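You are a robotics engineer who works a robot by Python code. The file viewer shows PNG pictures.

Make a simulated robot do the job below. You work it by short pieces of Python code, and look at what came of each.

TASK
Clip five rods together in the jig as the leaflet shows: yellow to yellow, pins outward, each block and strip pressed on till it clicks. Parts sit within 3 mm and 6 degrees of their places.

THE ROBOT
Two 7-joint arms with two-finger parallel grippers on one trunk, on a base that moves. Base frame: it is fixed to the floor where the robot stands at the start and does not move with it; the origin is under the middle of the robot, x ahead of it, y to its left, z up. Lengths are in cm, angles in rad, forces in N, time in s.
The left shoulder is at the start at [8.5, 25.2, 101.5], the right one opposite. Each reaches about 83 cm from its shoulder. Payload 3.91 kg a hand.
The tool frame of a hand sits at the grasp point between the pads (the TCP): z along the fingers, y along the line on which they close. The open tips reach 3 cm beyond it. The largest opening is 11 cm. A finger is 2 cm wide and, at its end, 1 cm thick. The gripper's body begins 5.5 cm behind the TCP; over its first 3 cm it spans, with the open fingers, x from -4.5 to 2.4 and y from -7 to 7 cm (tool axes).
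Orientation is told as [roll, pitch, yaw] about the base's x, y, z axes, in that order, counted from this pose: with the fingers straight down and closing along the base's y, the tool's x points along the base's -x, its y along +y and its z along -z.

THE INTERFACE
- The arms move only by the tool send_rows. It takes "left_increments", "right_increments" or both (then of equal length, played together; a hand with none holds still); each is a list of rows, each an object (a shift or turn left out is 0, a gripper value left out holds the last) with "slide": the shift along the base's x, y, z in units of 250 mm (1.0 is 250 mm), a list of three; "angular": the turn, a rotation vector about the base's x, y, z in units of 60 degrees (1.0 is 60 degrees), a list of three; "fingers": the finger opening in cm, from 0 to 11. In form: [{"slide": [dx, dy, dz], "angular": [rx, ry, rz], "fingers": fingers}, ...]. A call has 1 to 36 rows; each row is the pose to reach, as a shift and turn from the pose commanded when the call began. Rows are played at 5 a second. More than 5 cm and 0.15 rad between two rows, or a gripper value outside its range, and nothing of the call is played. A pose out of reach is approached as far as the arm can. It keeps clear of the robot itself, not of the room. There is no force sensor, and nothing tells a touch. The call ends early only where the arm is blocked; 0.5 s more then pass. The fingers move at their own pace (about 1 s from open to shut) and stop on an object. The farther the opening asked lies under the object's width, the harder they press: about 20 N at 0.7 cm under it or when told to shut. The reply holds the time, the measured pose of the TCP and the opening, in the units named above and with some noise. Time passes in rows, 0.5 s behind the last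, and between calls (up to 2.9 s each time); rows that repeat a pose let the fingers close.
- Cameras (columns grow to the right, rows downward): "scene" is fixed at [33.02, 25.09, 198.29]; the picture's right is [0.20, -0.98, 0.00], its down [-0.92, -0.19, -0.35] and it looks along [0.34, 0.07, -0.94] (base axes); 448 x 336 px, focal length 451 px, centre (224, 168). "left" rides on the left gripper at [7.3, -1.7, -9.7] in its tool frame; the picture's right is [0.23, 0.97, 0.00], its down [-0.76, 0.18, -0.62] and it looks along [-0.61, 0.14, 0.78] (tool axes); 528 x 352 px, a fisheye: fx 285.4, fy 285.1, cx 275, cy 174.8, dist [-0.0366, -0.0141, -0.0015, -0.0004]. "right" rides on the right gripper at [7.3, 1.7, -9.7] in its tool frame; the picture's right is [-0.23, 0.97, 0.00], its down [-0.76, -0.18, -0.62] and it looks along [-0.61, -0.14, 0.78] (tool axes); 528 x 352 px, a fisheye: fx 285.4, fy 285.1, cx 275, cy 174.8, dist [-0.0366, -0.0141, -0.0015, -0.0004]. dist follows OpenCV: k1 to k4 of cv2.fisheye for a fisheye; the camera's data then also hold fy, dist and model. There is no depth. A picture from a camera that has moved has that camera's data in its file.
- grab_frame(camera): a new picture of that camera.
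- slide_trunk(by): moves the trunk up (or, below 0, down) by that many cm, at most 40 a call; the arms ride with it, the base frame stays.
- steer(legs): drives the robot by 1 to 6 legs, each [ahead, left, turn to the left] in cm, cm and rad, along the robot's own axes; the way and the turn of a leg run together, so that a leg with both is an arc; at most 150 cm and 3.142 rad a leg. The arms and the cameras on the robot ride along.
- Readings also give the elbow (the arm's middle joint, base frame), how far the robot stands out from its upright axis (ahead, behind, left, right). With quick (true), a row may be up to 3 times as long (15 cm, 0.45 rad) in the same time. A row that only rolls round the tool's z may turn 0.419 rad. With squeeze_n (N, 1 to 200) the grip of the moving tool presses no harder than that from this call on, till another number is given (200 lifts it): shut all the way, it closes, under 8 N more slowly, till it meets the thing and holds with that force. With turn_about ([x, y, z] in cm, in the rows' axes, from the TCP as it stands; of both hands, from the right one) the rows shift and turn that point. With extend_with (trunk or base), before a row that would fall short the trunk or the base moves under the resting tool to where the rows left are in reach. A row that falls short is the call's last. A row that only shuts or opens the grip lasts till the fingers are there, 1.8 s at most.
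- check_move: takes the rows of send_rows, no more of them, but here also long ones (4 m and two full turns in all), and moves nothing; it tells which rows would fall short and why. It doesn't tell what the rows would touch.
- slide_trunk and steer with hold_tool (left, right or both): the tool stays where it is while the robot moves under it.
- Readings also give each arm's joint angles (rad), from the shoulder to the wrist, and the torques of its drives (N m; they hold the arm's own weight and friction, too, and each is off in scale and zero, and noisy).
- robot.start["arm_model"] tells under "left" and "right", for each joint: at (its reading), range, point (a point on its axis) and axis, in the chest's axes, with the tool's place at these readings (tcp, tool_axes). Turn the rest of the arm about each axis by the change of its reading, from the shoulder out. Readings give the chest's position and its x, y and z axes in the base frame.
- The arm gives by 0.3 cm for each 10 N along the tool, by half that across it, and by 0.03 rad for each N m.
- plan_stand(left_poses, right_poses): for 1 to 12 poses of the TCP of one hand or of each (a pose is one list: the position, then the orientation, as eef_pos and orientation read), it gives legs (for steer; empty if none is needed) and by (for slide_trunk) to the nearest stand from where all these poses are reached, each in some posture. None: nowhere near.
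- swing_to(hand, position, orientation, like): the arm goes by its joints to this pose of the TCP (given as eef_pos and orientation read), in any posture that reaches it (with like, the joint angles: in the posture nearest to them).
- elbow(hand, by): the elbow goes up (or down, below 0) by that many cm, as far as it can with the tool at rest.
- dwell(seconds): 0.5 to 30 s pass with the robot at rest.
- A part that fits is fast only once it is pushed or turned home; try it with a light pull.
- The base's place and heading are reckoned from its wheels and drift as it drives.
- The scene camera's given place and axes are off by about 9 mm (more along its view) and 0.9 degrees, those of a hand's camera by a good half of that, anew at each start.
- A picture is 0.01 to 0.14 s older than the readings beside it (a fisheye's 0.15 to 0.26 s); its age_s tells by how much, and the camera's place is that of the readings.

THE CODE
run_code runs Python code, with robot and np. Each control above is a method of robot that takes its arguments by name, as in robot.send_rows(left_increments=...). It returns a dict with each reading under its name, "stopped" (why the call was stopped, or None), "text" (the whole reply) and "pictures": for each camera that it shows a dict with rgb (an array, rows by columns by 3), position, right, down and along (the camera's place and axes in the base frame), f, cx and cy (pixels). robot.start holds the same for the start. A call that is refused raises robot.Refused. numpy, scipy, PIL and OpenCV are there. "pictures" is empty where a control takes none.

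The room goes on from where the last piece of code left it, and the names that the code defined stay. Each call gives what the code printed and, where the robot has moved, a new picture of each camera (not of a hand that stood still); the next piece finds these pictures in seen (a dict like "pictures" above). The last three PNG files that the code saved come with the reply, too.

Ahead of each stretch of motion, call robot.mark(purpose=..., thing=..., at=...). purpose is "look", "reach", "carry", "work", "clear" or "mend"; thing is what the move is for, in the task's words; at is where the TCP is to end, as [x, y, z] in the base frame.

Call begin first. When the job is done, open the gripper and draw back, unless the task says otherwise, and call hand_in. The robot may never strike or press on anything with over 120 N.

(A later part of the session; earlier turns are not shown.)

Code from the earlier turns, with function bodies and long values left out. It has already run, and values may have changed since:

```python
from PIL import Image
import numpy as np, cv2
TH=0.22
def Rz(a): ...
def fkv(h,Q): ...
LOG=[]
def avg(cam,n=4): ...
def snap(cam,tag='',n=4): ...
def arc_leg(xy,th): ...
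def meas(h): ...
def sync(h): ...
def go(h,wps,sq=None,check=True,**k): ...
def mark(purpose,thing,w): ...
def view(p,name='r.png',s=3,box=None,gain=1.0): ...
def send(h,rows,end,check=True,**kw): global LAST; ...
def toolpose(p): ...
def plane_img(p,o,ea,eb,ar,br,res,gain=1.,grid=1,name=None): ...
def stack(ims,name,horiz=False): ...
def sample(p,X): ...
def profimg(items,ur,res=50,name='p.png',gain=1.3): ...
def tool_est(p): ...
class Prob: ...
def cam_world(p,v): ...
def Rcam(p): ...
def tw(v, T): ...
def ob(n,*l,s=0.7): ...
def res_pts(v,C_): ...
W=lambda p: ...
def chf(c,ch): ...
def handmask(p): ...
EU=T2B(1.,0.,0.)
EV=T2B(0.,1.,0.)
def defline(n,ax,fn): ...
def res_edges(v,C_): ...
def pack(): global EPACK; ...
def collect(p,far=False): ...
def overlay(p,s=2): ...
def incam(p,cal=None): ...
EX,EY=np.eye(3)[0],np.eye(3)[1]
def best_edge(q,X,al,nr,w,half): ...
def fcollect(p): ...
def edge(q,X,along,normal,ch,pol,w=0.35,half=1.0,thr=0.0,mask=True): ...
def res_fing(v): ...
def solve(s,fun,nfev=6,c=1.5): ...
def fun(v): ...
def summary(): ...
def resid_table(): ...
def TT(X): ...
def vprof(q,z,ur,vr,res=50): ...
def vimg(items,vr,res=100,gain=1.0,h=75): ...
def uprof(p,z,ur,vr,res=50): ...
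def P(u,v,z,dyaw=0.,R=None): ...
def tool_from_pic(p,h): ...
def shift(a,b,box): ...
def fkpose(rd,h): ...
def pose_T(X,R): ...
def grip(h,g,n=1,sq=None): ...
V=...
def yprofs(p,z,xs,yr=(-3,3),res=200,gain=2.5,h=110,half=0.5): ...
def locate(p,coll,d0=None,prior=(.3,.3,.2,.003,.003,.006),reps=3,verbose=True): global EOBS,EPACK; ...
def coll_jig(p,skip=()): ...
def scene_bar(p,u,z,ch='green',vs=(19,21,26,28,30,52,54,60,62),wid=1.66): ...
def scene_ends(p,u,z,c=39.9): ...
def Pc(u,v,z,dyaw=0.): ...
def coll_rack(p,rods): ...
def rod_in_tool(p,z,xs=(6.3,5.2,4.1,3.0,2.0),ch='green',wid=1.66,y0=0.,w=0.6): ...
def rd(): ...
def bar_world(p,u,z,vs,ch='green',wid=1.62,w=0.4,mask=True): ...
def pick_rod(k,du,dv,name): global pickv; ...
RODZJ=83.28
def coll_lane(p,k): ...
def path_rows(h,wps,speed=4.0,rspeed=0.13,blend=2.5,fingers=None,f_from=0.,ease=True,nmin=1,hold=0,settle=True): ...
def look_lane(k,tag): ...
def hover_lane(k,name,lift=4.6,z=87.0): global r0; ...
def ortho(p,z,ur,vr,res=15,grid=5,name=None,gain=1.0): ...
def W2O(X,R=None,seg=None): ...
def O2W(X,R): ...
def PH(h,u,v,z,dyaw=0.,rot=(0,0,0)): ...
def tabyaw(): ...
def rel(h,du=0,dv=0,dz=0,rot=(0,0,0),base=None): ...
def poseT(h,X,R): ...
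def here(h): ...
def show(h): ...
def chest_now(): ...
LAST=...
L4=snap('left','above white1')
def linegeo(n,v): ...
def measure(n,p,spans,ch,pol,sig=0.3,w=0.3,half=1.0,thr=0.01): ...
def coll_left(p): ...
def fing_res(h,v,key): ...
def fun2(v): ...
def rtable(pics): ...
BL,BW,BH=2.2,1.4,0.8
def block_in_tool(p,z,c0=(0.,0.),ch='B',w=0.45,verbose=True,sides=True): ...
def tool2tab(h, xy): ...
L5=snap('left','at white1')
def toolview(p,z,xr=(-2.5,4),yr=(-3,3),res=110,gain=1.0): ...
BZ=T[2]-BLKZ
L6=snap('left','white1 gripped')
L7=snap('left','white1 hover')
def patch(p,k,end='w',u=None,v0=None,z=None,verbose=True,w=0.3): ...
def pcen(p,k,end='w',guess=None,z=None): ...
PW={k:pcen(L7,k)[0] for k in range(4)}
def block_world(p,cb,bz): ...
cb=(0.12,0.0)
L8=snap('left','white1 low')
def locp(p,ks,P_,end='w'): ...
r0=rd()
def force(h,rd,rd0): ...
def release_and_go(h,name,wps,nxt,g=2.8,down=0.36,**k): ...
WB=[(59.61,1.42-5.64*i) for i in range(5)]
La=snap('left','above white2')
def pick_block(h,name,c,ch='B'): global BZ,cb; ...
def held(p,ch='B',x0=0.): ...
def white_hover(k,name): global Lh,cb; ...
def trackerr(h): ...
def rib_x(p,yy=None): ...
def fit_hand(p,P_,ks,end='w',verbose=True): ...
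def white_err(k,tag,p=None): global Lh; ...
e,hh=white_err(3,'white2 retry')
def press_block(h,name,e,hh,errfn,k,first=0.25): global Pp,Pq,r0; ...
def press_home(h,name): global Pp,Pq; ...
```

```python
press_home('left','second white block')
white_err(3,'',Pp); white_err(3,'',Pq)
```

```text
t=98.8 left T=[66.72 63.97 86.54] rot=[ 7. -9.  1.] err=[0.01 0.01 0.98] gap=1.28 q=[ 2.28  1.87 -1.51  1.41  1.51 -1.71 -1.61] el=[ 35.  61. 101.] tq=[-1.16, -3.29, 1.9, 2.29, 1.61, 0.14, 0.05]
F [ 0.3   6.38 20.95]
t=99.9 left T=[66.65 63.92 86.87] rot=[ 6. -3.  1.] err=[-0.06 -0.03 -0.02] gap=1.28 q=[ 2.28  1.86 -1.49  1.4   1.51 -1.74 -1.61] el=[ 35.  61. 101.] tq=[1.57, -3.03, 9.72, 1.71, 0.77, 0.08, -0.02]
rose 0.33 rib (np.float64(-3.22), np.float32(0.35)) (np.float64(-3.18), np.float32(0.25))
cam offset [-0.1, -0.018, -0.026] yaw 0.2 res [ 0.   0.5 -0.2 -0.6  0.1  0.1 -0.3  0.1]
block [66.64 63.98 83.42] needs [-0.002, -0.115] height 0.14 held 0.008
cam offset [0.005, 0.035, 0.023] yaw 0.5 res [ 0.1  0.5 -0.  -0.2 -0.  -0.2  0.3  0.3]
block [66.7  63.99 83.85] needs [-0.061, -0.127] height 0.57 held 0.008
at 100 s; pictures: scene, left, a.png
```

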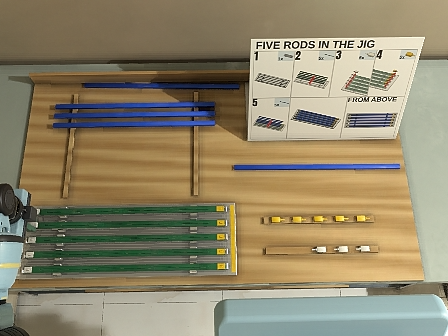

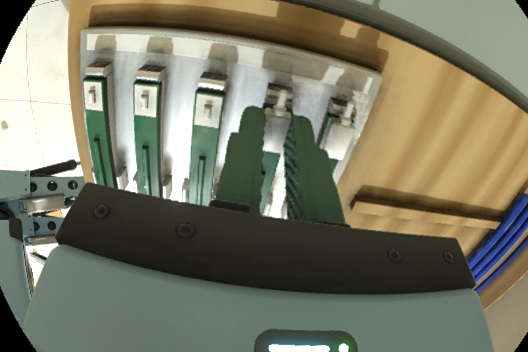

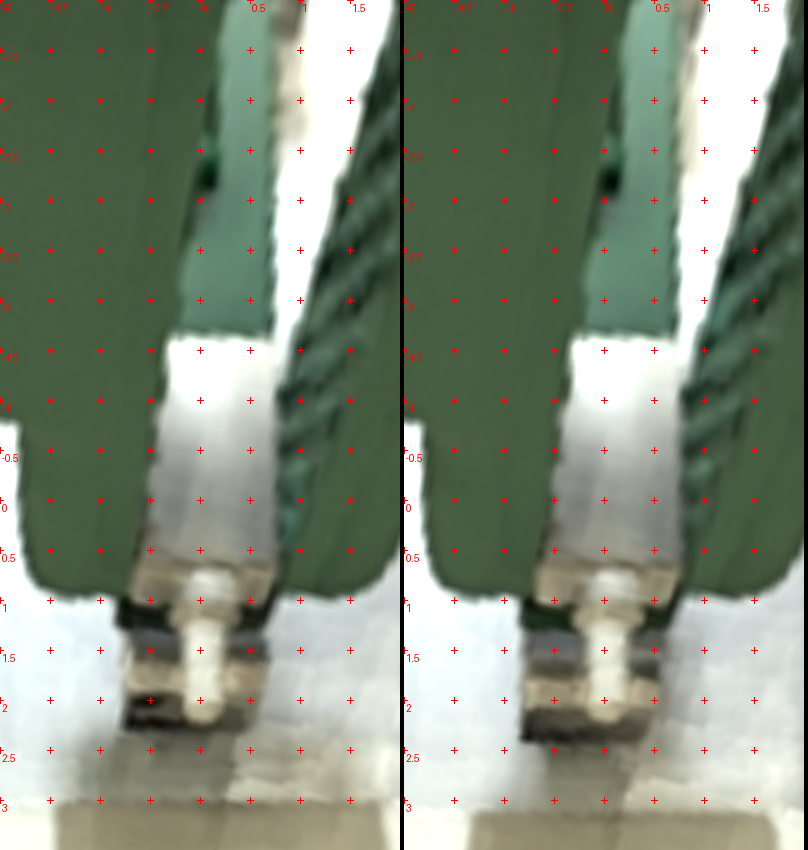

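```python
G1=L6; G2=[p for p in LOG if p['tag']=='second white block gripped'][0]
def pin_tip(p,bz,x0,ch='B'):
    q=incam(p); y=-0.05 if p['cam']=='left' else 0.05
    e=edge(q,np.array([x0+2.42,y,bz]),EY,EX,ch,-1,0.3,0.08,0.02,mask=False); return x0+2.42+e[1] if e else np.nan
def lateral(p,verbose=True):
    """apparent u of the board's near edge and of the yellow bar's near top edge"""
    q=W(p); cv=TT(q['position'])[1]; vs=cv+np.array([-3,-4.5,-6,-7.5,-9]); vs=vs[(vs<4)&(vs>-24)]
    a=[edge(q,tw(V,[51.75,v_,80.9]),EV,EU,'wood',1,0.5,0.6,0.02) for v_ in cv+np.array([-2,-4,-6,-8.])]
    b=[edge(q,tw(V,[66.75,v_,81.7]),EV,EU,'lin',1,0.3,0.6,0.02) for v_ in vs]
    a=np.array([51.75+e[1] for e in a if e]); b=np.array([66.75+e[1] for e in b if e])
    if verbose: print(p['tag'],a.round(3).tolist(),b.round(3).tolist())
    return np.median(b)-np.median(a)
for p,bz,x0 in((G1,2.41,.12),(G2,2.33,.01)):
    print(pin_tip(p,bz,x0)-(x0-1.1), lateral(p), TT(W(p)['position']))
for p in (L4,L5,La): print(lateral(p),TT(W(p)['position']))
stack([toolview(G1,2.41),toolview(G2,2.33)],'a.png',True)
```

```text
white1 gripped [51.591, 51.592, 51.586] [66.708, 66.71, 66.726]
3.509949859318736 15.118722048583933 [57.93  8.53 95.21]
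second white block gripped [51.651, 51.652, 51.638] [66.683, 66.692, 66.67, 66.667, 66.683]
3.4491669326737506 15.031341548374911 [57.85  3.12 95.17]
above white1 [51.624, 51.622, 51.628] [66.738, 66.716, 66.741]
15.11443156187459 [57.86  8.69 98.28]
at white1 [51.621, 51.617, 51.624] [66.721, 66.729, 66.749]
15.107411209416192 [57.92  8.54 95.21]
above white2 [51.526, 51.527, 51.528] [66.587, 66.599, 66.581, 66.585, 66.601]
15.059898925229774 [57.83  3.14 97.31]
at 100 s; pictures: a.png
```

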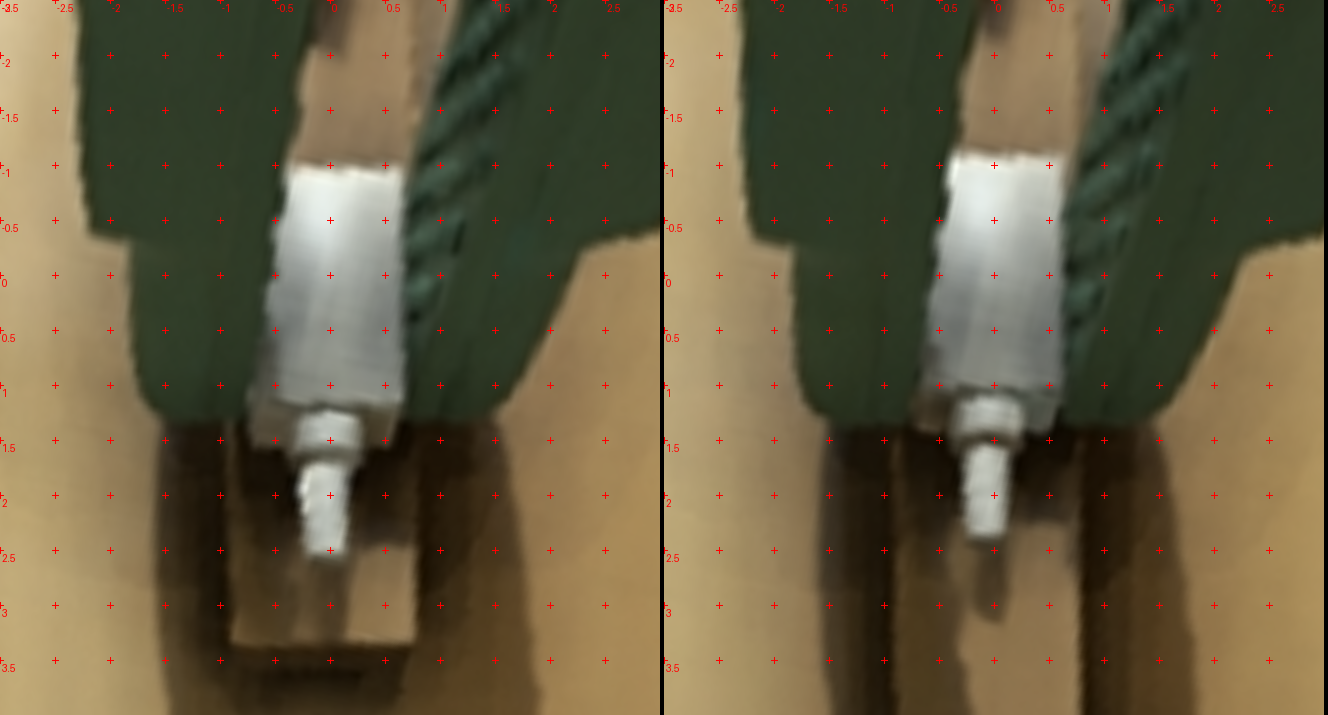

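```python
def camz_true(p): 
    cz=TT(W(p)['position'])[2]; return cz+(15.115/lateral(p,False)-1)*(cz-81.3)
def release_and_go(h,name,wps,nxt,g=2.8,down=0.36,side=(0,0),**k):
    mark('clear',name,rel(h,0,0,4))
    go(h,[rel(h,side[0],side[1],-down)],speed=0.4,ease=False,settle=False)
    grip(h,g)
    p=snap(h,name+' released')
    mark('reach',nxt,wps[-1])
    go(h,[rel(h,0,0,4.5)]+wps,speed=4.7,blend=3.0,hold=1,**k)
    return p
def above_white(i):
    global La
    La=snap('left','above white%d'%(i+1)); zt=camz_true(La)-95.21+2.41; print('block top below TCP',round(zt,2))
    return block_in_tool(La,zt,(0,0.)),zt
def pick_white(c,zt,name):
    global BZ,cb
    d=tool2tab('left',c)
    go('left',[rel('left',d[0],d[1],2.42-zt)],speed=1.2,settle=False)
    grip('left',0.); assert 1.2<LAST['left_finger_gap']<1.5
    p=snap('left',name+' gripped'); BZ=camz_true(p)-95.21+2.41
    x0,xf=held(p); cb=(x0,0.); print('held',round(x0,3),xf,'BZ',round(BZ,3),'len',round(pin_tip(p,BZ,x0)-x0+1.1,3))
def white_hover(k,name):
    w=PH('left',PW[k][0]+0.04,PW[k][1]-cb[0],RODZJ+BH+BZ+0.7)
    mark('carry',name,rel('left',0,0,-0.7,base=w))
    go('left',[rel('left',0,0,5.5),PH('left',max(63.5,(60+PW[k][0])/2),30,91),rel('left',0,0,3.4,base=w),w],speed=4.7,blend=3.0,hold=1)
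    return white_err(k,name+' hover')
w=PH('left',WB[2][0],WB[2][1]-0.05,86.8)
Lr=release_and_go('left','second white block',[PH('left',64,30,91),rel('left',0,0,3,base=w),w],'third white block',down=0.42,side=(-0.03,0))
c,zt=above_white(2)
stack([toolview(Lr,2.45,res=100),toolview(La,zt,res=100)],'a.png',True)
```

```text
t=100.6 left T=[66.65 64.04 86.58] rot=[ 6. -3.  1.] err=[-0.03  0.09  0.11] gap=1.28 q=[ 2.27  1.87 -1.5   1.41  1.51 -1.72 -1.61] el=[ 35.  60. 101.] tq=[1.48, -3.02, 9.53, 2.22, 1.08, -0.04, -0.04]
t=101.1 left T=[66.75 63.81 86.58] rot=[-3. -1. -1.] err=[ 0.06 -0.15  0.11] gap=2.77 q=[ 2.27  1.87 -1.5   1.4   1.52 -1.72 -1.61] el=[ 35.  60. 101.] tq=[2.01, -2.15, 9.77, 0.38, 0.11, 0.04, -0.04]
t=105.8 left T=[59.34 -9.83 86.91] rot=[-4. -2.  4.] err=[-0.27  0.08  0.11] gap=2.77 q=[ 2.26  0.33 -1.55  1.65  1.65 -1.61  0.18] el=[ 61.  22. 104.] tq=[14.69, 1.01, 10.24, -0.47, 0.06, 0.07, -0.03]
block top below TCP 4.31
ys [[-0.565, -0.579, -0.564], [0.786, 0.78, 0.782]] far [-0.97 -0.96 -0.96] near [1.18 1.17] -> x,y 0.135 0.106 width 1.352
at 106 s; pictures: scene, left, a.png
```

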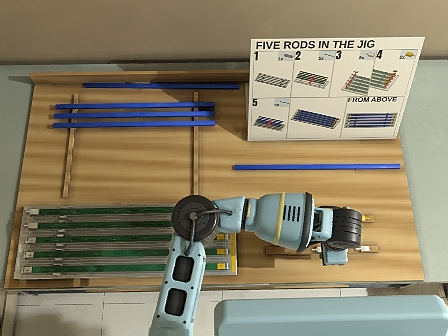

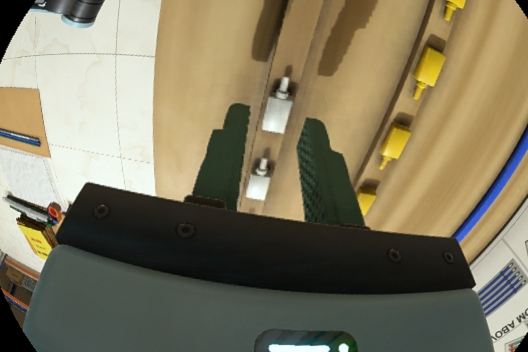

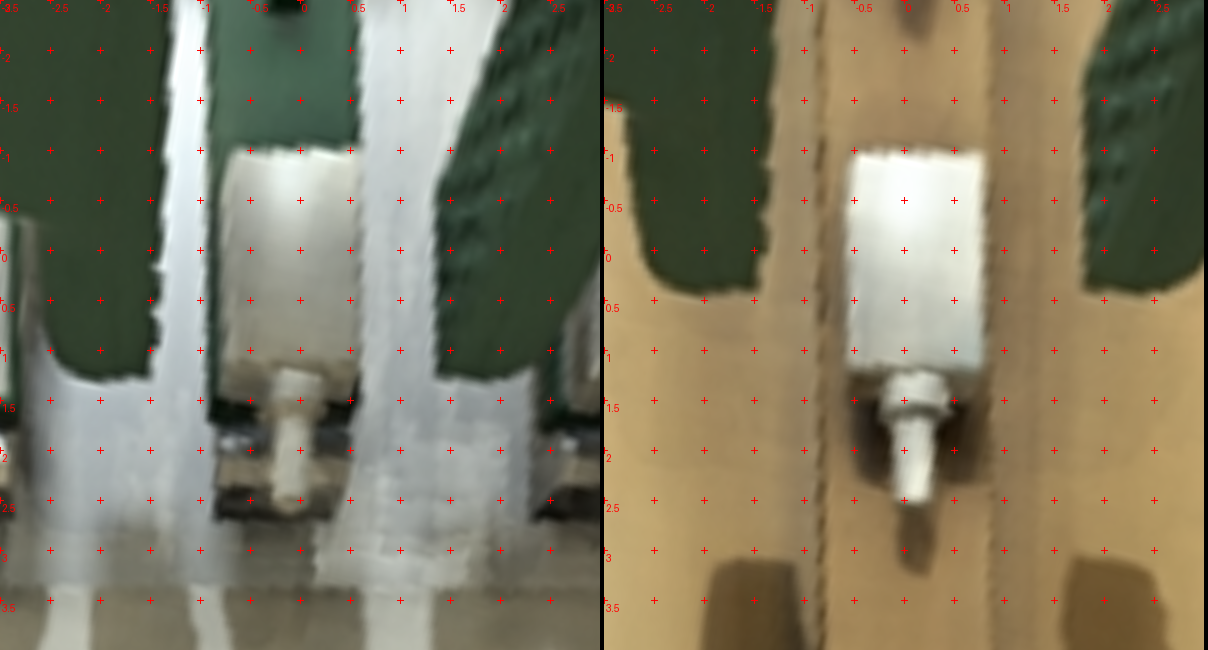

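```python
pick_white(c,zt,'third white block')
e,hh=white_hover(2,'third white block')
```

```text
t=106.7 left T=[59.76 -9.82 84.81] rot=[-4. -2.  4.] err=[ 0.05 -0.04 -0.1 ] gap=2.77 q=[ 2.23  0.33 -1.57  1.65  1.62 -1.58  0.18] el=[ 62.  22. 103.] tq=[15.06, 0.46, 10.32, -0.53, 0.02, 0.11, 0.0]
t=107.3 left T=[59.77 -9.83 84.82] rot=[-4. -2.  4.] err=[ 0.05 -0.06 -0.09] gap=1.29 q=[ 2.23  0.33 -1.57  1.65  1.62 -1.58  0.18] el=[ 62.  22. 104.] tq=[14.48, 0.14, 10.1, -0.12, 0.09, 0.03, -0.01]
held 0.07 [-1.04 -1.03 -1.03] BZ 2.391 len 3.46
t=112.0 left T=[62.96 63.86 87.13] rot=[1. 0. 0.] err=[-0.06  0.02 -0.04] gap=1.29 q=[ 2.06  1.99 -1.37  1.54  1.62 -1.66 -1.59] el=[ 31.  61. 103.] tq=[0.67, 2.25, 10.12, 0.15, 0.04, -0.01, 0.05]
cam offset [-0.03, 0.011, 0.079] yaw 0.7 res [ 0.5  0.9 -0.3 -0.7  1.   0.5]
block [62.94 63.88 84.11] needs [0.042, 0.028] height 0.83 held 0.066
at 112 s; pictures: scene, left
```

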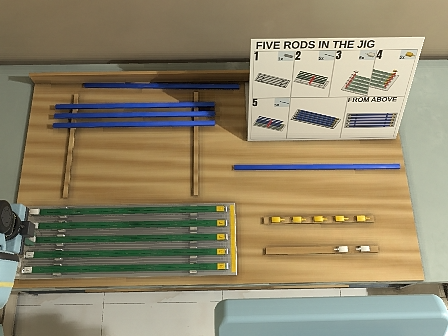

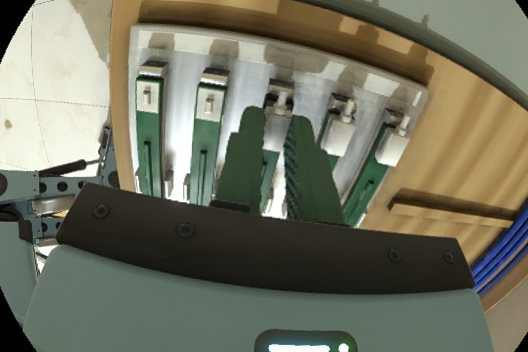

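```python
def press_block(h,name,e,hh,errfn,k,first=0.3):
    global r0
    r0=rd(); c=e; tz=trackerr(h)[2]
    mark('work',name,rel(h,c[0],c[1],-hh))
    go(h,[rel(h,c[0],c[1],-first),rel(h,c[0],c[1],-hh+tz-0.05)],speed=0.36,blend=0.1,ease=False)
    print('F',force(h,LAST,r0)); e2,h2=errfn(k,name+' touch')
    if h2>0.26: print('NOT SEATED'); return False
    press_home(h,name); errfn(k,'',Pp); return True
press_block('left','third white block',e+[0,0.04],hh,white_err,2)
```

```text
t=113.1 left T=[63.07 63.87 86.55] rot=[ 2. -3.  1.] err=[ 0.   -0.03  0.3 ] gap=1.29 q=[ 2.06  1.99 -1.39  1.54  1.62 -1.64 -1.59] el=[ 31.  61. 103.] tq=[-0.55, 1.73, 7.71, 0.58, 0.36, 0.01, 0.0]
F [0.21 1.29 7.19]
cam offset [-0.14, 0.002, 0.018] yaw 0.4 res [ 0.1  0.5 -0.1 -0.3  0.2  0.2]
block [62.99 63.95 83.41] needs [-0.012, -0.043] height 0.13 held 0.065
t=114.0 left T=[63.04 63.87 86.52] rot=[ 2. -8.  2.] err=[-0.02 -0.03  0.97] gap=1.29 q=[ 2.08  1.99 -1.4   1.54  1.61 -1.64 -1.59] el=[ 31.  61. 103.] tq=[-2.06, 0.14, 1.44, 0.84, 0.52, 0.07, 0.05]
F [-0.75  2.26 24.89]
t=115.1 left T=[62.96 63.87 86.83] rot=[-1.  1.  0.] err=[-0.1  -0.04 -0.04] gap=1.29 q=[ 2.08  1.99 -1.38  1.54  1.61 -1.66 -1.59] el=[ 32.  61. 103.] tq=[0.18, 1.96, 10.28, -0.18, 0.09, 0.11, -0.01]
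rose 0.31 rib (np.float64(-3.16), np.float32(0.28)) (np.float64(-3.14), np.float32(0.3))
cam offset [-0.062, 0.02, 0.043] yaw 0.1 res [ 0.3  0.2 -0.2 -0.1  0.5  0.1]
block [62.99 63.95 83.39] needs [-0.011, -0.05] height 0.11 held 0.064
at 115 s; pictures: scene, left, a.png
```

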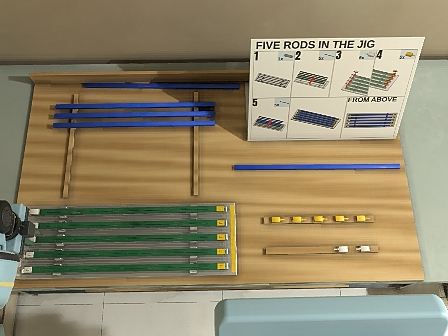

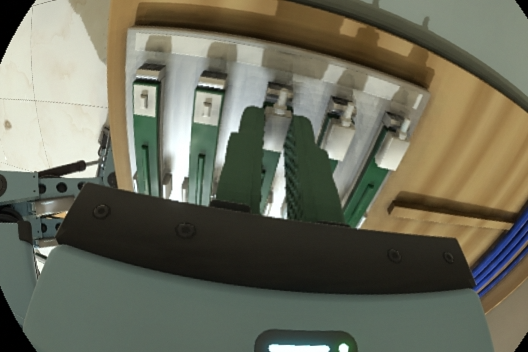

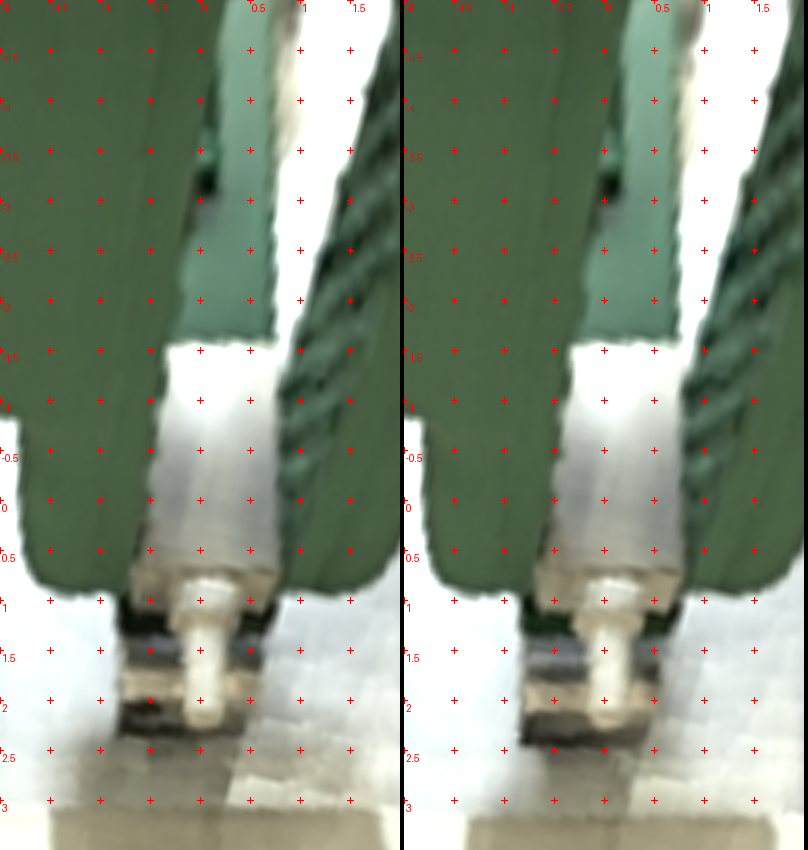

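```python
w=PH('left',WB[3][0]+0.05,WB[3][1]-0.03,86.8)
Lr=release_and_go('left','third white block',[PH('left',63.5,30,91),rel('left',0,0,3,base=w),w],'fourth white block',down=0.36,side=(0.03,0))
c,zt=above_white(3)
def bake(p,P_,ks,end='w'):
    """store the patch-fitted camera offset as this picture's correction"""
    key='d%d'%p['id']; V.pop(key,None); f=fit_hand(p,P_,ks,end,False); cam=TT(W(p)['position']); o=V['odo%d'%p['seg']]
    Xt=TT(W(p)['toolw'][0]); dT=f(Xt)-Xt; yaw=(f(cam+[10,0,0])-f(cam))[1]/10
    V[key]=np.r_[Rz(TH+V['phi'][0]-o[2])@dT,0,0,yaw]
def fixed_edges(p,F,ks=range(5)):
    q=W(p); cam=TT(q['position']); out={}
    def E(n,X,al,nr,ch,pol,w,half):
        e=edge(q,tw(V,X),al,nr,ch,pol,w,half,0.02)
        if e: out.setdefault(n,[]).append((np.array(X,float)+e[1]*(np.array([1,0,0]) if nr is EU else np.array([0,1,0]))))
    for v_ in(67.0,65.5,64,62.5,61): 
        if cam[0]>53: E('pN',[F['pN'],v_,81.86],EV,EU,'wood',-1,.3,.5)
        if cam[0]<71: E('pF',[F['pF'],v_,81.86],EV,EU,'wood',1,.3,.5)
    for v_ in(68,66,64,62): E('boN',[F['boN'],v_,80.9],EV,EU,'wood',1,.3,.6)
    for k in range(4):
        if abs(PW[k][0]+1.85-cam[0])<9: E('ws',[PW[k][0]+1.85,F['ws'],81.88],EU,EV,'lin',1,.2,.3)
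    for k in ks:
        if abs(PW[k][0]-cam[0])<9: E('st%d'%k,[PW[k][0]-0.1,F['st%d'%k],83.3],EU,EV,'lin',-1,.15,.25)
    return out
FW=dict(pN=53.45,pF=72.5,boN=51.5,ws=66.4,**{'st%d'%k:65.8 for k in range(5)})
HP=[(L7,(0,1,2,3)),(L8,(0,1,2,3))]+[(p,range(3 if 'second' in p['tag'] else 2)) for p in LOG if p['tag'].endswith('white block hover')]
for p,ks in HP:
    bake(p,PW,ks); o=fixed_edges(p,FW,ks)
    print(p['tag'],TT(W(p)['position']),{n:(round(np.median(np.array(x)[:,0 if n in('pN','pF','boN') else 1]),3),len(x)) for n,x in o.items()})
```

```text
t=115.8 left T=[63.09 63.95 86.53] rot=[-3. -0.  0.] err=[-0.01  0.05  0.02] gap=1.29 q=[ 2.08  1.99 -1.39  1.54  1.61 -1.65 -1.59] el=[ 32.  61. 103.] tq=[-0.05, 2.21, 10.07, -0.04, 0.08, 0.09, 0.0]
t=116.3 left T=[63.09 63.95 86.53] rot=[-3. -0.  0.] err=[-0.01  0.05  0.02] gap=2.79 q=[ 2.08  1.99 -1.39  1.54  1.61 -1.65 -1.59] el=[ 32.  61. 103.] tq=[0.35, 2.77, 10.16, 0.0, 0.01, 0.06, 0.03]
t=121.2 left T=[ 59.63 -15.35  86.73] rot=[-3. -0.  0.] err=[-0.03  0.18 -0.07] gap=2.79 q=[ 2.18  0.15 -1.44  1.43  1.55 -1.7   0.13] el=[ 60.  17. 102.] tq=[15.45, 0.65, 9.96, 0.71, 0.09, 0.04, -0.02]
block top below TCP 4.28
ys [[-0.72, -0.72, -0.712], [0.641, 0.634, 0.639]] far [-1.02 -1.03 -1.03] near [1.08 1.12] -> x,y 0.074 -0.04 width 1.355
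white1 hover [ 68.72  71.09 100.03] {'pN': (np.float64(53.528), 5), 'pF': (np.float64(72.439), 3), 'boN': (np.float64(51.488), 4), 'ws': (np.float64(66.468), 3), 'st2': (np.float64(65.81), 1), 'st3': (np.float64(65.816), 1)}
white1 low [68.7  71.06 97.51] {'pN': (np.float64(53.366), 5), 'pF': (np.float64(72.407), 2), 'boN': (np.float64(51.51), 3), 'ws': (np.float64(66.468), 3), 'st2': (np.float64(65.826), 1), 'st3': (np.float64(65.842), 1)}
second white block hover [64.87 71.13 97.57] {'pN': (np.float64(53.473), 5), 'pF': (np.float64(72.425), 4), 'boN': (np.float64(51.476), 4), 'ws': (np.float64(66.457), 4), 'st1': (np.float64(65.816), 1), 'st2': (np.float64(65.828), 1)}
third white block hover [61.25 71.05 97.54] {'pN': (np.float64(53.459), 5), 'pF': (np.float64(72.458), 5), 'boN': (np.float64(51.355), 4), 'ws': (np.float64(66.465), 4), 'st0': (np.float64(65.81), 1), 'st1': (np.float64(65.82), 1)}
at 121 s; pictures: scene, left
```

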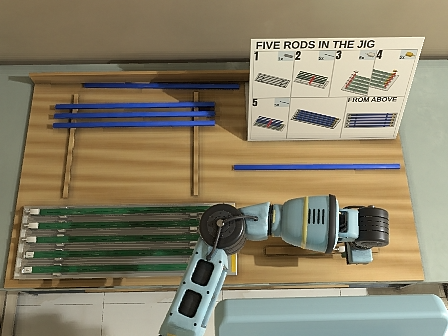

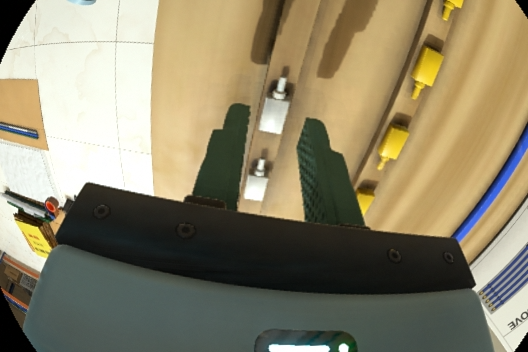

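```python
FW=dict(pN=53.465,pF=72.44,boN=51.45,ws=66.464,st0=65.81,st1=65.818,st2=65.822,st3=65.83,st4=65.83)
def fit_white(p,k,verbose=True):
    V.pop('d%d'%p['id'],None); cam=TT(W(p)['position']); A=[];b=[];nm=[]
    def add(n,ax,X,target,sig):
        r=X[:2]-cam[:2]; H=cam[2]-X[2]
        A.append(np.array([1,0,r[0]/H,-r[1]] if ax==0 else [0,1,r[1]/H,r[0]])/sig); b.append((target-X[ax])/sig); nm.append(n)
    for j in range(max(0,k-3),k):
        c,wd,ln=pcen(p,j,'w',PW[j])
        if np.isfinite(c).all():
            for ax in(0,1): add('p%d'%j,ax,np.r_[c,RODZJ],PW[j][ax],0.01)
    for n,xs in fixed_edges(p,FW,range(k)).items():
        X=np.median(np.array(xs),0)
        if n in('pN','pF'): add(n,0,X,FW[n],0.02)
        elif n!='boN': add(n,1,X,FW[n],0.012)
    A+=[np.array([0,0,1/0.1,0]),np.array([0,0,0,1/0.0015])]; b+=[0,0]
    x=np.linalg.lstsq(np.array(A),np.array(b),rcond=None)[0]
    if verbose: print('cam offset',np.round(x[:3],3).tolist(),'yaw',round(x[3]*1000,1),dict(zip([f'{n}{i}' for i,n in enumerate(nm)],np.round(np.array(A)@x-b,1).tolist())))
    def f(X): r=X[:2]-cam[:2]; return X+np.array([x[0]-x[3]*r[1],x[1]+x[3]*r[0],x[2]])
    return f
def white_err(k,tag,p=None):
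    global Lh
    Lh=snap('left',tag) if p is None else p
    f=fit_white(Lh,k); bw=f(block_world(Lh,cb,BZ)); e=PW[k]-bw[:2]
    print('block',bw,'needs',e.round(3).tolist(),'height',round(bw[2]-RODZJ,2),'held',round(held(Lh,x0=cb[0])[0],3))
    return e,bw[2]-RODZJ
def pick_white(c,zt,name):
    global BZ,cb
    d=tool2tab('left',c)
    go('left',[rel('left',d[0],d[1],2.42-zt)],speed=1.2,settle=False)
    grip('left',0.); assert 1.2<LAST['left_finger_gap']<1.5
    p=snap('left',name+' gripped'); b1=camz_true(p)-95.21+2.41; BZ=b1
    x0,xf=held(p); ln=pin_tip(p,BZ,x0)-x0+1.1; b2=b1+(3.51/ln-1)*12.6*0.6
    BZ=(b1+0.06+b2)/2; x0,xf=held(p); cb=(x0,0.); print('held',round(x0,3),xf,'BZ',round(b1,3),round(b2,3),round(BZ,3),'len',round(ln,3))
pick_white(c,zt,'fourth white block')
e,hh=white_hover(1,'fourth white block')
```

```text
t=122.1 left T=[ 59.62 -15.43  84.99] rot=[-3.  1.  0.] err=[0.   0.03 0.05] gap=2.79 q=[ 2.15  0.15 -1.45  1.43  1.53 -1.68  0.13] el=[ 60.  17. 100.] tq=[15.49, 0.59, 9.88, 1.09, -0.01, 0.1, 0.04]
t=122.7 left T=[ 59.62 -15.42  84.99] rot=[-3.  1.  0.] err=[0.   0.04 0.05] gap=1.27 q=[ 2.15  0.15 -1.45  1.43  1.53 -1.68  0.13] el=[ 60.  17. 100.] tq=[15.02, -0.09, 9.76, 0.76, 0.09, 0.01, 0.01]
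held 0.03 [-1.07 -1.08 -1.05] BZ 2.484 2.571 2.557 len 3.47
t=127.6 left T=[59.2  63.94 87.43] rot=[-3.  1.  0.] err=[-0.07  0.01  0.09] gap=1.27 q=[ 2.04  2.11 -1.36  1.65  1.65 -1.64 -1.59] el=[ 28.  61. 104.] tq=[-0.95, 3.51, 10.32, -0.05, 0.05, 0.09, 0.06]
cam offset [0.047, 0.053, -0.027] yaw 0.6 {'p00': 0.4, 'p01': 0.2, 'pN2': -0.9, 'pF3': 0.1, 'ws4': -0.6, 'st05': 0.3}
block [59.25 64.01 84.07] needs [-0.025, -0.054] height 0.79 held 0.023
at 128 s; pictures: scene, left
```

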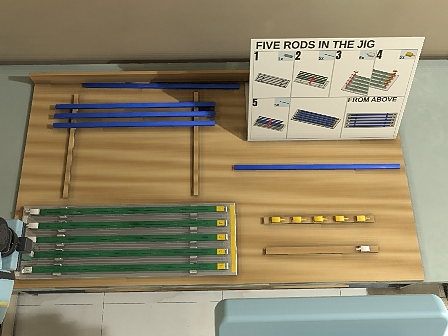

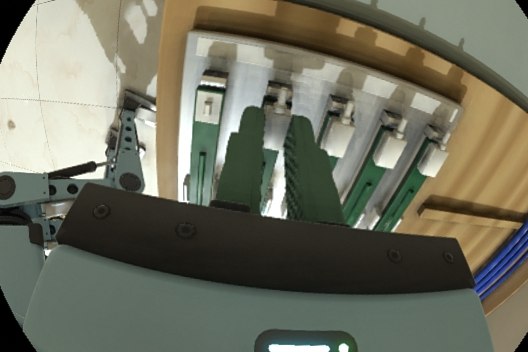

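```python
press_block('left','fourth white block',e+[-0.01,0.015],hh,white_err,1)
```

```text
t=128.7 left T=[59.39 63.86 86.64] rot=[ 1. -1.  2.] err=[ 0.16 -0.03  0.05] gap=1.27 q=[ 2.04  2.11 -1.39  1.66  1.65 -1.62 -1.59] el=[ 28.  61. 104.] tq=[-1.65, 3.12, 9.12, 0.41, 0.23, 0.04, 0.0]
F [0.34 0.95 3.68]
cam offset [-0.154, 0.01, 0.081] yaw 0.1 {'p00': -0.1, 'p01': 0.6, 'pN2': 0.2, 'pF3': 0.0, 'ws4': -0.2, 'st05': -0.5}
block [59.15 63.85 83.36] needs [0.079, 0.105] height 0.08 held 0.024
t=129.8 left T=[59.36 63.85 86.6 ] rot=[ 4. -9.  1.] err=[ 0.13 -0.04  0.96] gap=1.27 q=[ 2.03  2.11 -1.39  1.66  1.65 -1.61 -1.59] el=[ 28.  61. 104.] tq=[-3.33, 1.34, 1.18, 1.06, 0.6, -0.11, 0.01]
F [ 0.81  2.57 25.72]
t=130.9 left T=[59.18 63.93 86.91] rot=[ 0. -2.  1.] err=[-0.05  0.04 -0.04] gap=1.27 q=[ 2.03  2.11 -1.38  1.66  1.66 -1.62 -1.59] el=[ 27.  61. 104.] tq=[-1.5, 3.11, 10.33, -0.61, 0.06, -0.02, -0.02]
rose 0.31 rib (np.float64(-3.22), np.float32(0.32)) (np.float64(-3.2), np.float32(0.35))
cam offset [-0.198, -0.036, -0.006] yaw 1.9 {'p00': 0.0, 'p01': 1.2, 'pN2': -0.5, 'pF3': 0.4, 'ws4': -1.8, 'st05': 0.3}
block [59.15 63.87 83.26] needs [0.079, 0.091] height -0.02 held 0.024
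at 131 s; pictures: scene, left, a.png
```

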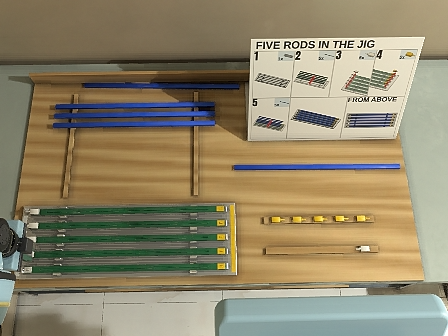

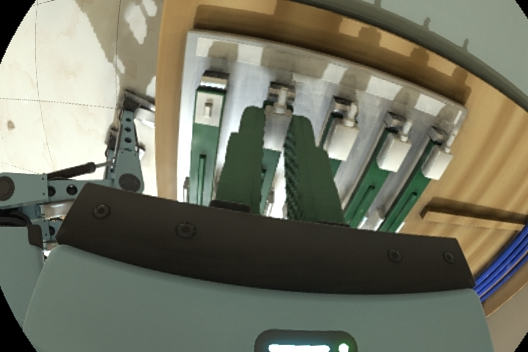

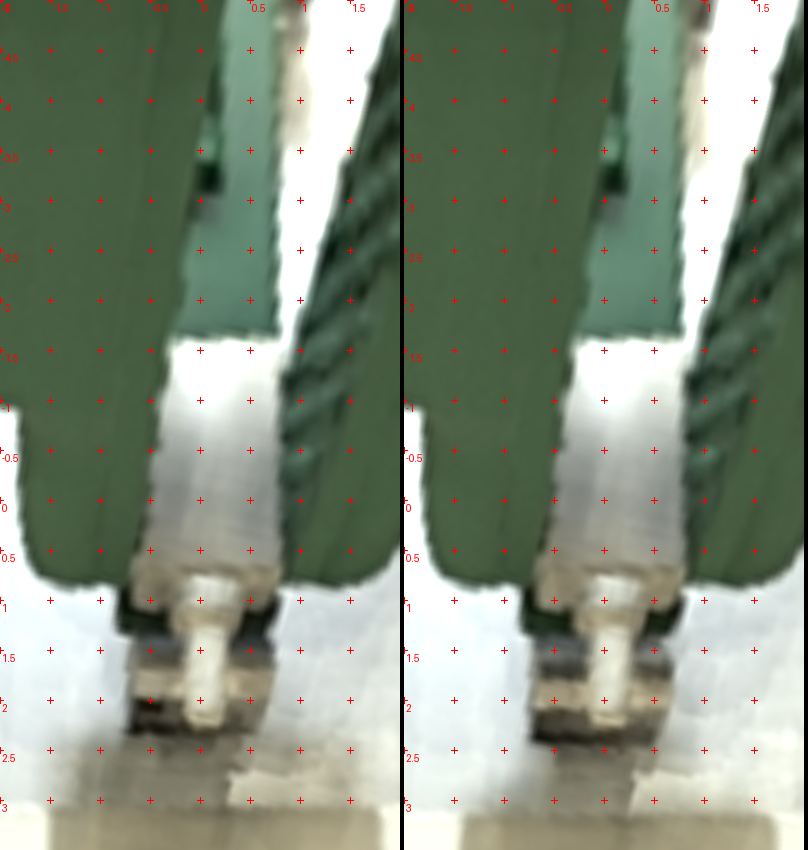

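```python
w=PH('left',WB[4][0]+0.03,WB[4][1]-0.05,86.8)
Lr=release_and_go('left','fourth white block',[PH('left',63.5,30,91),rel('left',0,0,3,base=w),w],'fifth white block',down=0.36,side=(0.03,0))
def lateral(p,verbose=True):
    q=W(p); cv=TT(q['position'])[1]; vs=cv+np.array([-3,-4.5,-6,-7.5,-9]); vs=vs[(vs<4)&(vs>-23.5)]
    a=[edge(q,tw(V,[51.65,v_,80.9]),EV,EU,'wood',1,0.5,0.6,0.02) for v_ in cv+np.array([-2,-4,-6,-8.])]
    b=[edge(q,tw(V,[66.7,v_,81.7]),EV,EU,'lin',1,0.3,0.6,0.02) for v_ in vs]
    a=np.array([51.65+e[1] for e in a if e]); b=np.array([66.7+e[1] for e in b if e])
    if verbose: print(p['tag'],a.round(3).tolist(),b.round(3).tolist())
    return np.median(b)-np.median(a)
c,zt=above_white(4); lateral(La)
view(La,'l.png')
```

```text
t=131.5 left T=[59.36 63.95 86.6 ] rot=[-2. -4.  1.] err=[0.1  0.06 0.01] gap=1.27 q=[ 2.03  2.11 -1.38  1.65  1.66 -1.61 -1.59] el=[ 28.  61. 104.] tq=[-1.27, 3.76, 9.43, -0.19, 0.06, 0.04, -0.01]
t=132.1 left T=[59.34 63.94 86.6 ] rot=[-2. -4.  1.] err=[0.08 0.05 0.01] gap=2.81 q=[ 2.03  2.11 -1.38  1.66  1.66 -1.61 -1.59] el=[ 28.  61. 104.] tq=[-1.24, 3.53, 10.21, -0.51, 0.05, 0.07, 0.0]
t=137.2 left T=[ 59.87 -21.09  86.89] rot=[-2. -4.  1.] err=[0.23 0.1  0.09] gap=2.81 q=[ 2.21 -0.04 -1.45  1.14  1.54 -1.69  0.03] el=[ 58.  11. 102.] tq=[15.43, 0.67, 8.9, 0.62, 0.08, 0.01, -0.03]
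block top below TCP 4.35
ys [[-0.841, -0.832, -0.826], [0.526, 0.509, 0.534]] far [-0.93 -0.93 -0.92] near [1.18 1.23] -> x,y 0.174 -0.155 width 1.356
above white5 [51.754, 51.752, 51.754] [66.871, 66.884, 66.861, 66.864, 66.889]
at 137 s; pictures: scene, left, l.png
```

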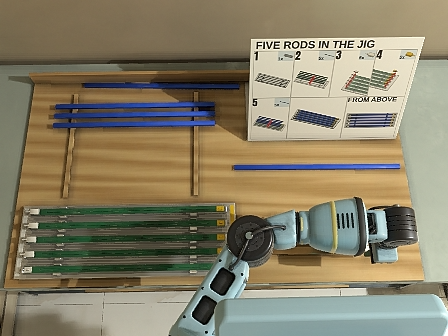

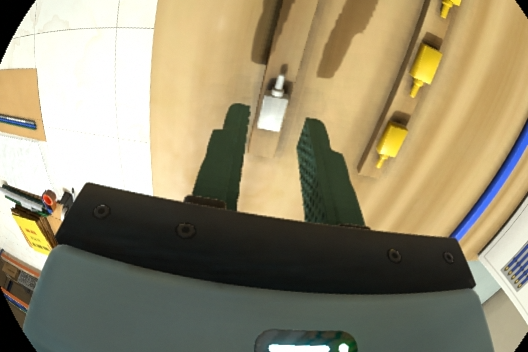

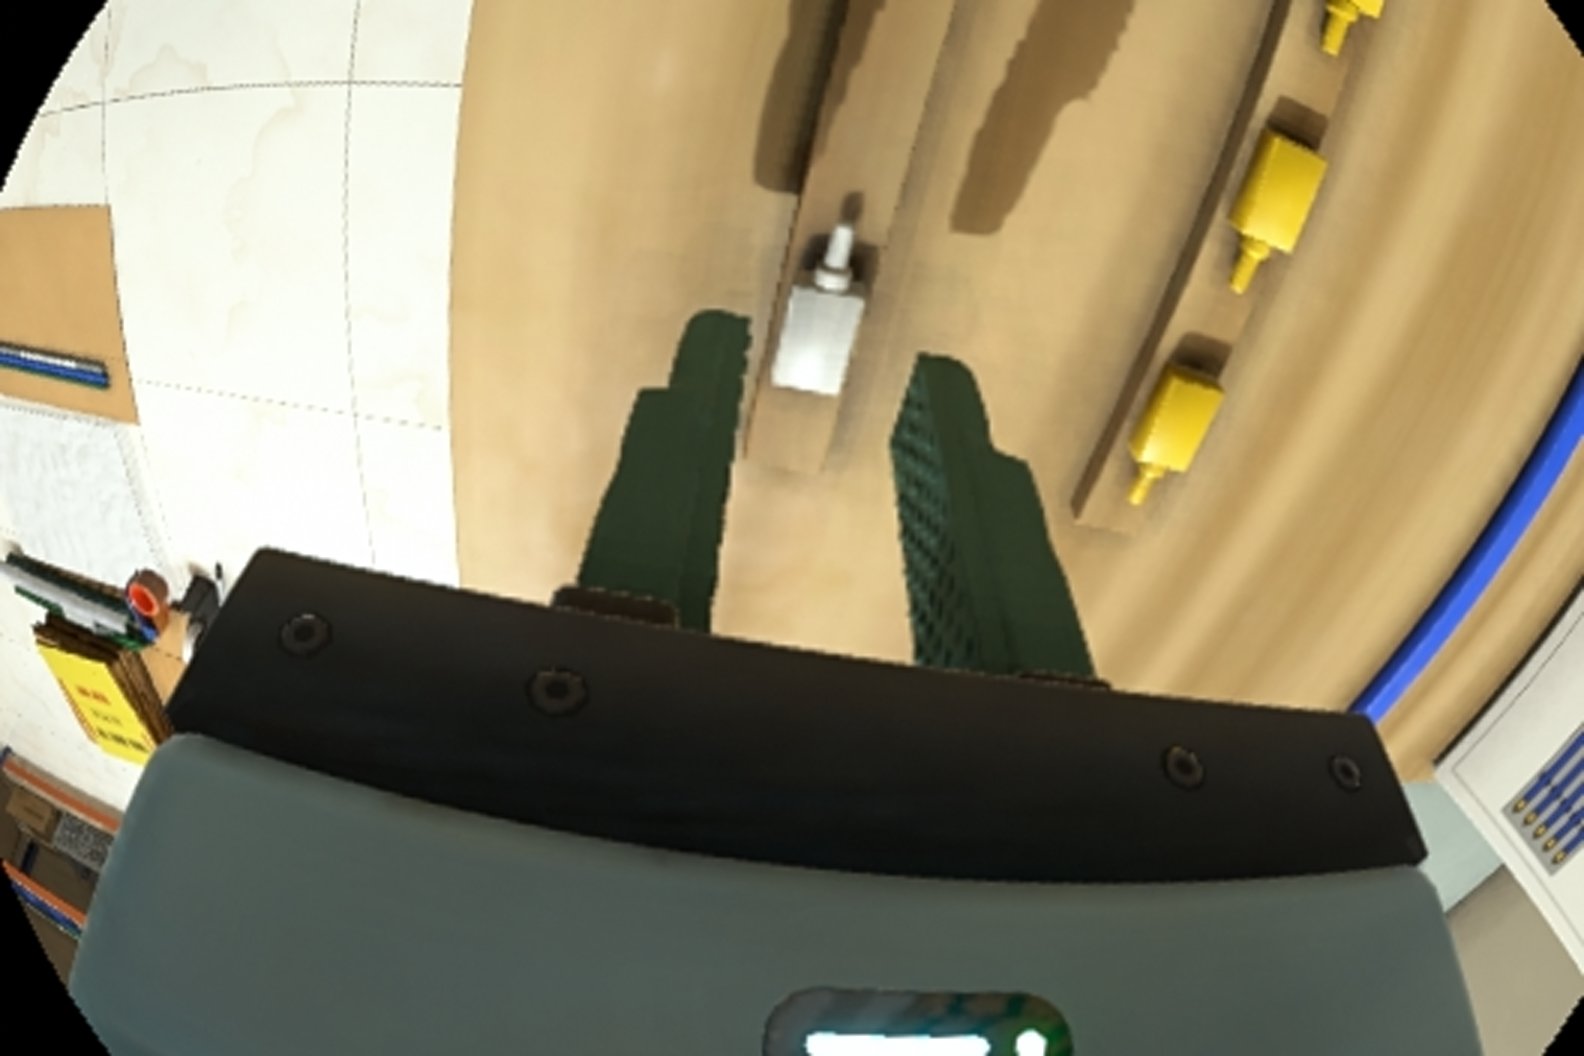

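```python
pick_white(c,zt,'fifth white block')
def white_hover(k,name):
    w=PH('left',PW[k][0]+0.04,PW[k][1]-cb[0],RODZJ+BH+BZ+0.7)
    mark('carry',name,rel('left',0,0,-0.7,base=w))
    go('left',[rel('left',0,0,5.5),PH('left',62.5,28,91),rel('left',0,0,3.4,base=w),w],speed=4.7,blend=3.0,hold=1)
    return white_err(k,name+' hover')
e,hh=white_hover(0,'fifth white block')
im=ortho(W(Lh),RODZJ,(50,69),(58,68),80,grid=1); Image.fromarray(np.rot90(np.array(im),-1)).save('a.png')
```

```text
t=138.2 left T=[ 59.53 -21.04  84.81] rot=[-2. -4.  1.] err=[ 0.05 -0.02 -0.06] gap=2.81 q=[ 2.18 -0.03 -1.47  1.16  1.52 -1.66  0.04] el=[ 58.  11. 101.] tq=[15.52, -0.49, 8.89, 0.38, 0.04, 0.1, 0.03]
t=139.0 left T=[ 59.53 -21.05  84.81] rot=[-2. -4.  1.] err=[ 0.05 -0.03 -0.06] gap=1.3 q=[ 2.18 -0.03 -1.47  1.16  1.52 -1.66  0.04] el=[ 58.  11. 101.] tq=[15.76, -0.09, 9.11, 0.71, 0.06, 0.07, -0.01]
held 0.034 [-1.07 -1.06 -1.07] BZ 2.378 2.444 2.441 len 3.479
t=144.3 left T=[55.47 63.79 87.21] rot=[-2. -4.  1.] err=[-0.03 -0.06 -0.01] gap=1.3 q=[ 2.06  2.22 -1.4   1.76  1.65 -1.63 -1.59] el=[ 24.  60. 104.] tq=[-2.44, 2.02, 10.25, -0.21, 0.02, 0.06, 0.04]
cam offset [-0.16, -0.023, -0.025] yaw 0.0 {'pN0': -0.0, 'pF1': 0.0, 'ws2': 0.0}
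block [55.33 63.72 83.98] needs [0.123, 0.16] height 0.7 held 0.028
at 144 s; pictures: scene, left, a.png
```

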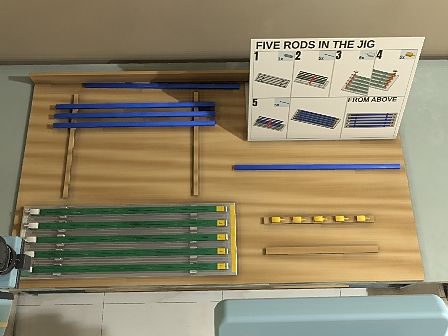

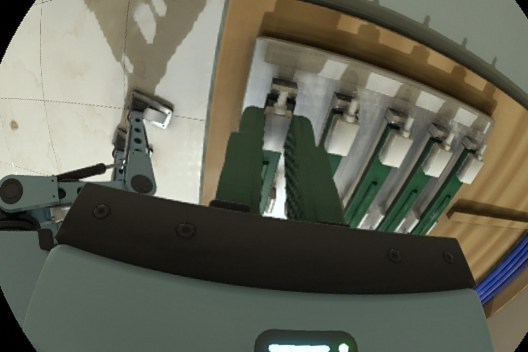

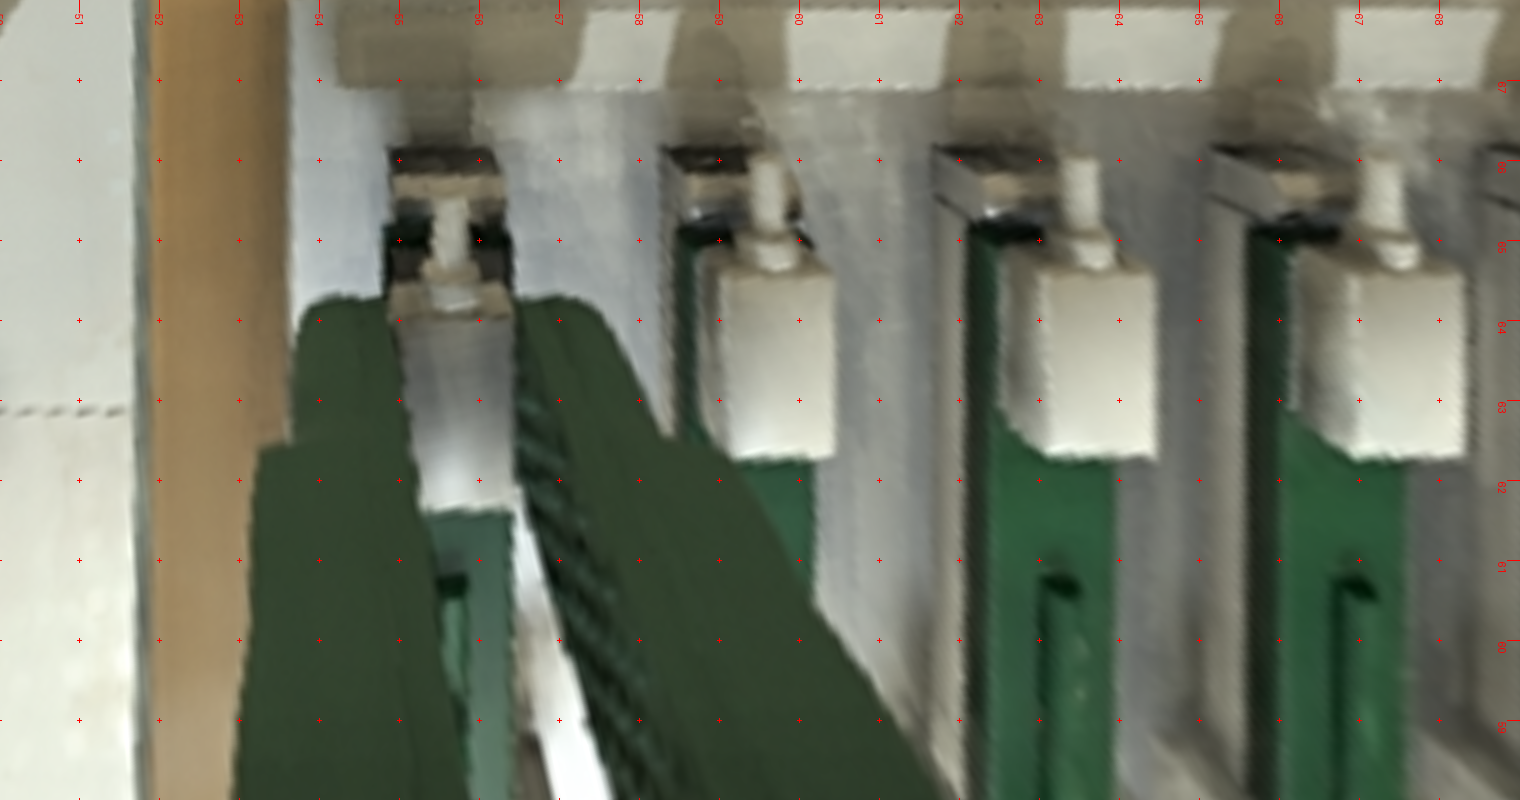

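```python
press_block('left','fifth white block',e+[0.01,0.03],hh,white_err,0,first=0.2)
```

```text
t=145.2 left T=[55.54 64.01 86.56] rot=[-2. -1.  0.] err=[-0.09 -0.03  0.1 ] gap=1.3 q=[ 2.06  2.21 -1.42  1.75  1.65 -1.61 -1.61] el=[ 24.  61. 104.] tq=[-2.5, 2.56, 9.37, -1.29, -0.62, 0.17, 0.01]
F [-0.6  -3.41  2.8 ]
cam offset [-0.095, -0.035, 0.05] yaw -0.0 {'pN0': 0.1, 'pF1': -0.1, 'ws2': -0.0}
block [55.48 63.98 83.43] needs [-0.026, -0.096] height 0.15 held 0.028
t=146.1 left T=[55.47 64.02 86.43] rot=[ 2. -6.  3.] err=[-0.16 -0.02  0.87] gap=1.3 q=[ 2.06  2.21 -1.43  1.75  1.65 -1.6  -1.6 ] el=[ 24.  61. 104.] tq=[-4.04, 0.39, 1.99, 0.83, 0.37, 0.6, 0.09]
F [-2.19  1.13 25.  ]
t=147.2 left T=[55.58 64.07 86.62] rot=[-3. -2.  0.] err=[-0.05  0.03 -0.16] gap=1.3 q=[ 2.06  2.21 -1.41  1.75  1.66 -1.61 -1.6 ] el=[ 24.  61. 104.] tq=[-2.68, 3.15, 10.61, -1.57, -0.63, 0.09, 0.01]
rose 0.19 rib (np.float64(-3.22), np.float32(0.26)) (np.float64(-3.18), np.float32(0.29))
cam offset [-0.04, -0.092, 0.075] yaw -0.0 {'pN0': 0.1, 'pF1': -0.1, 'ws2': 0.0}
block [55.54 63.92 83.3 ] needs [-0.082, -0.039] height 0.02 held 0.028
at 147 s; pictures: scene, left, a.png
```

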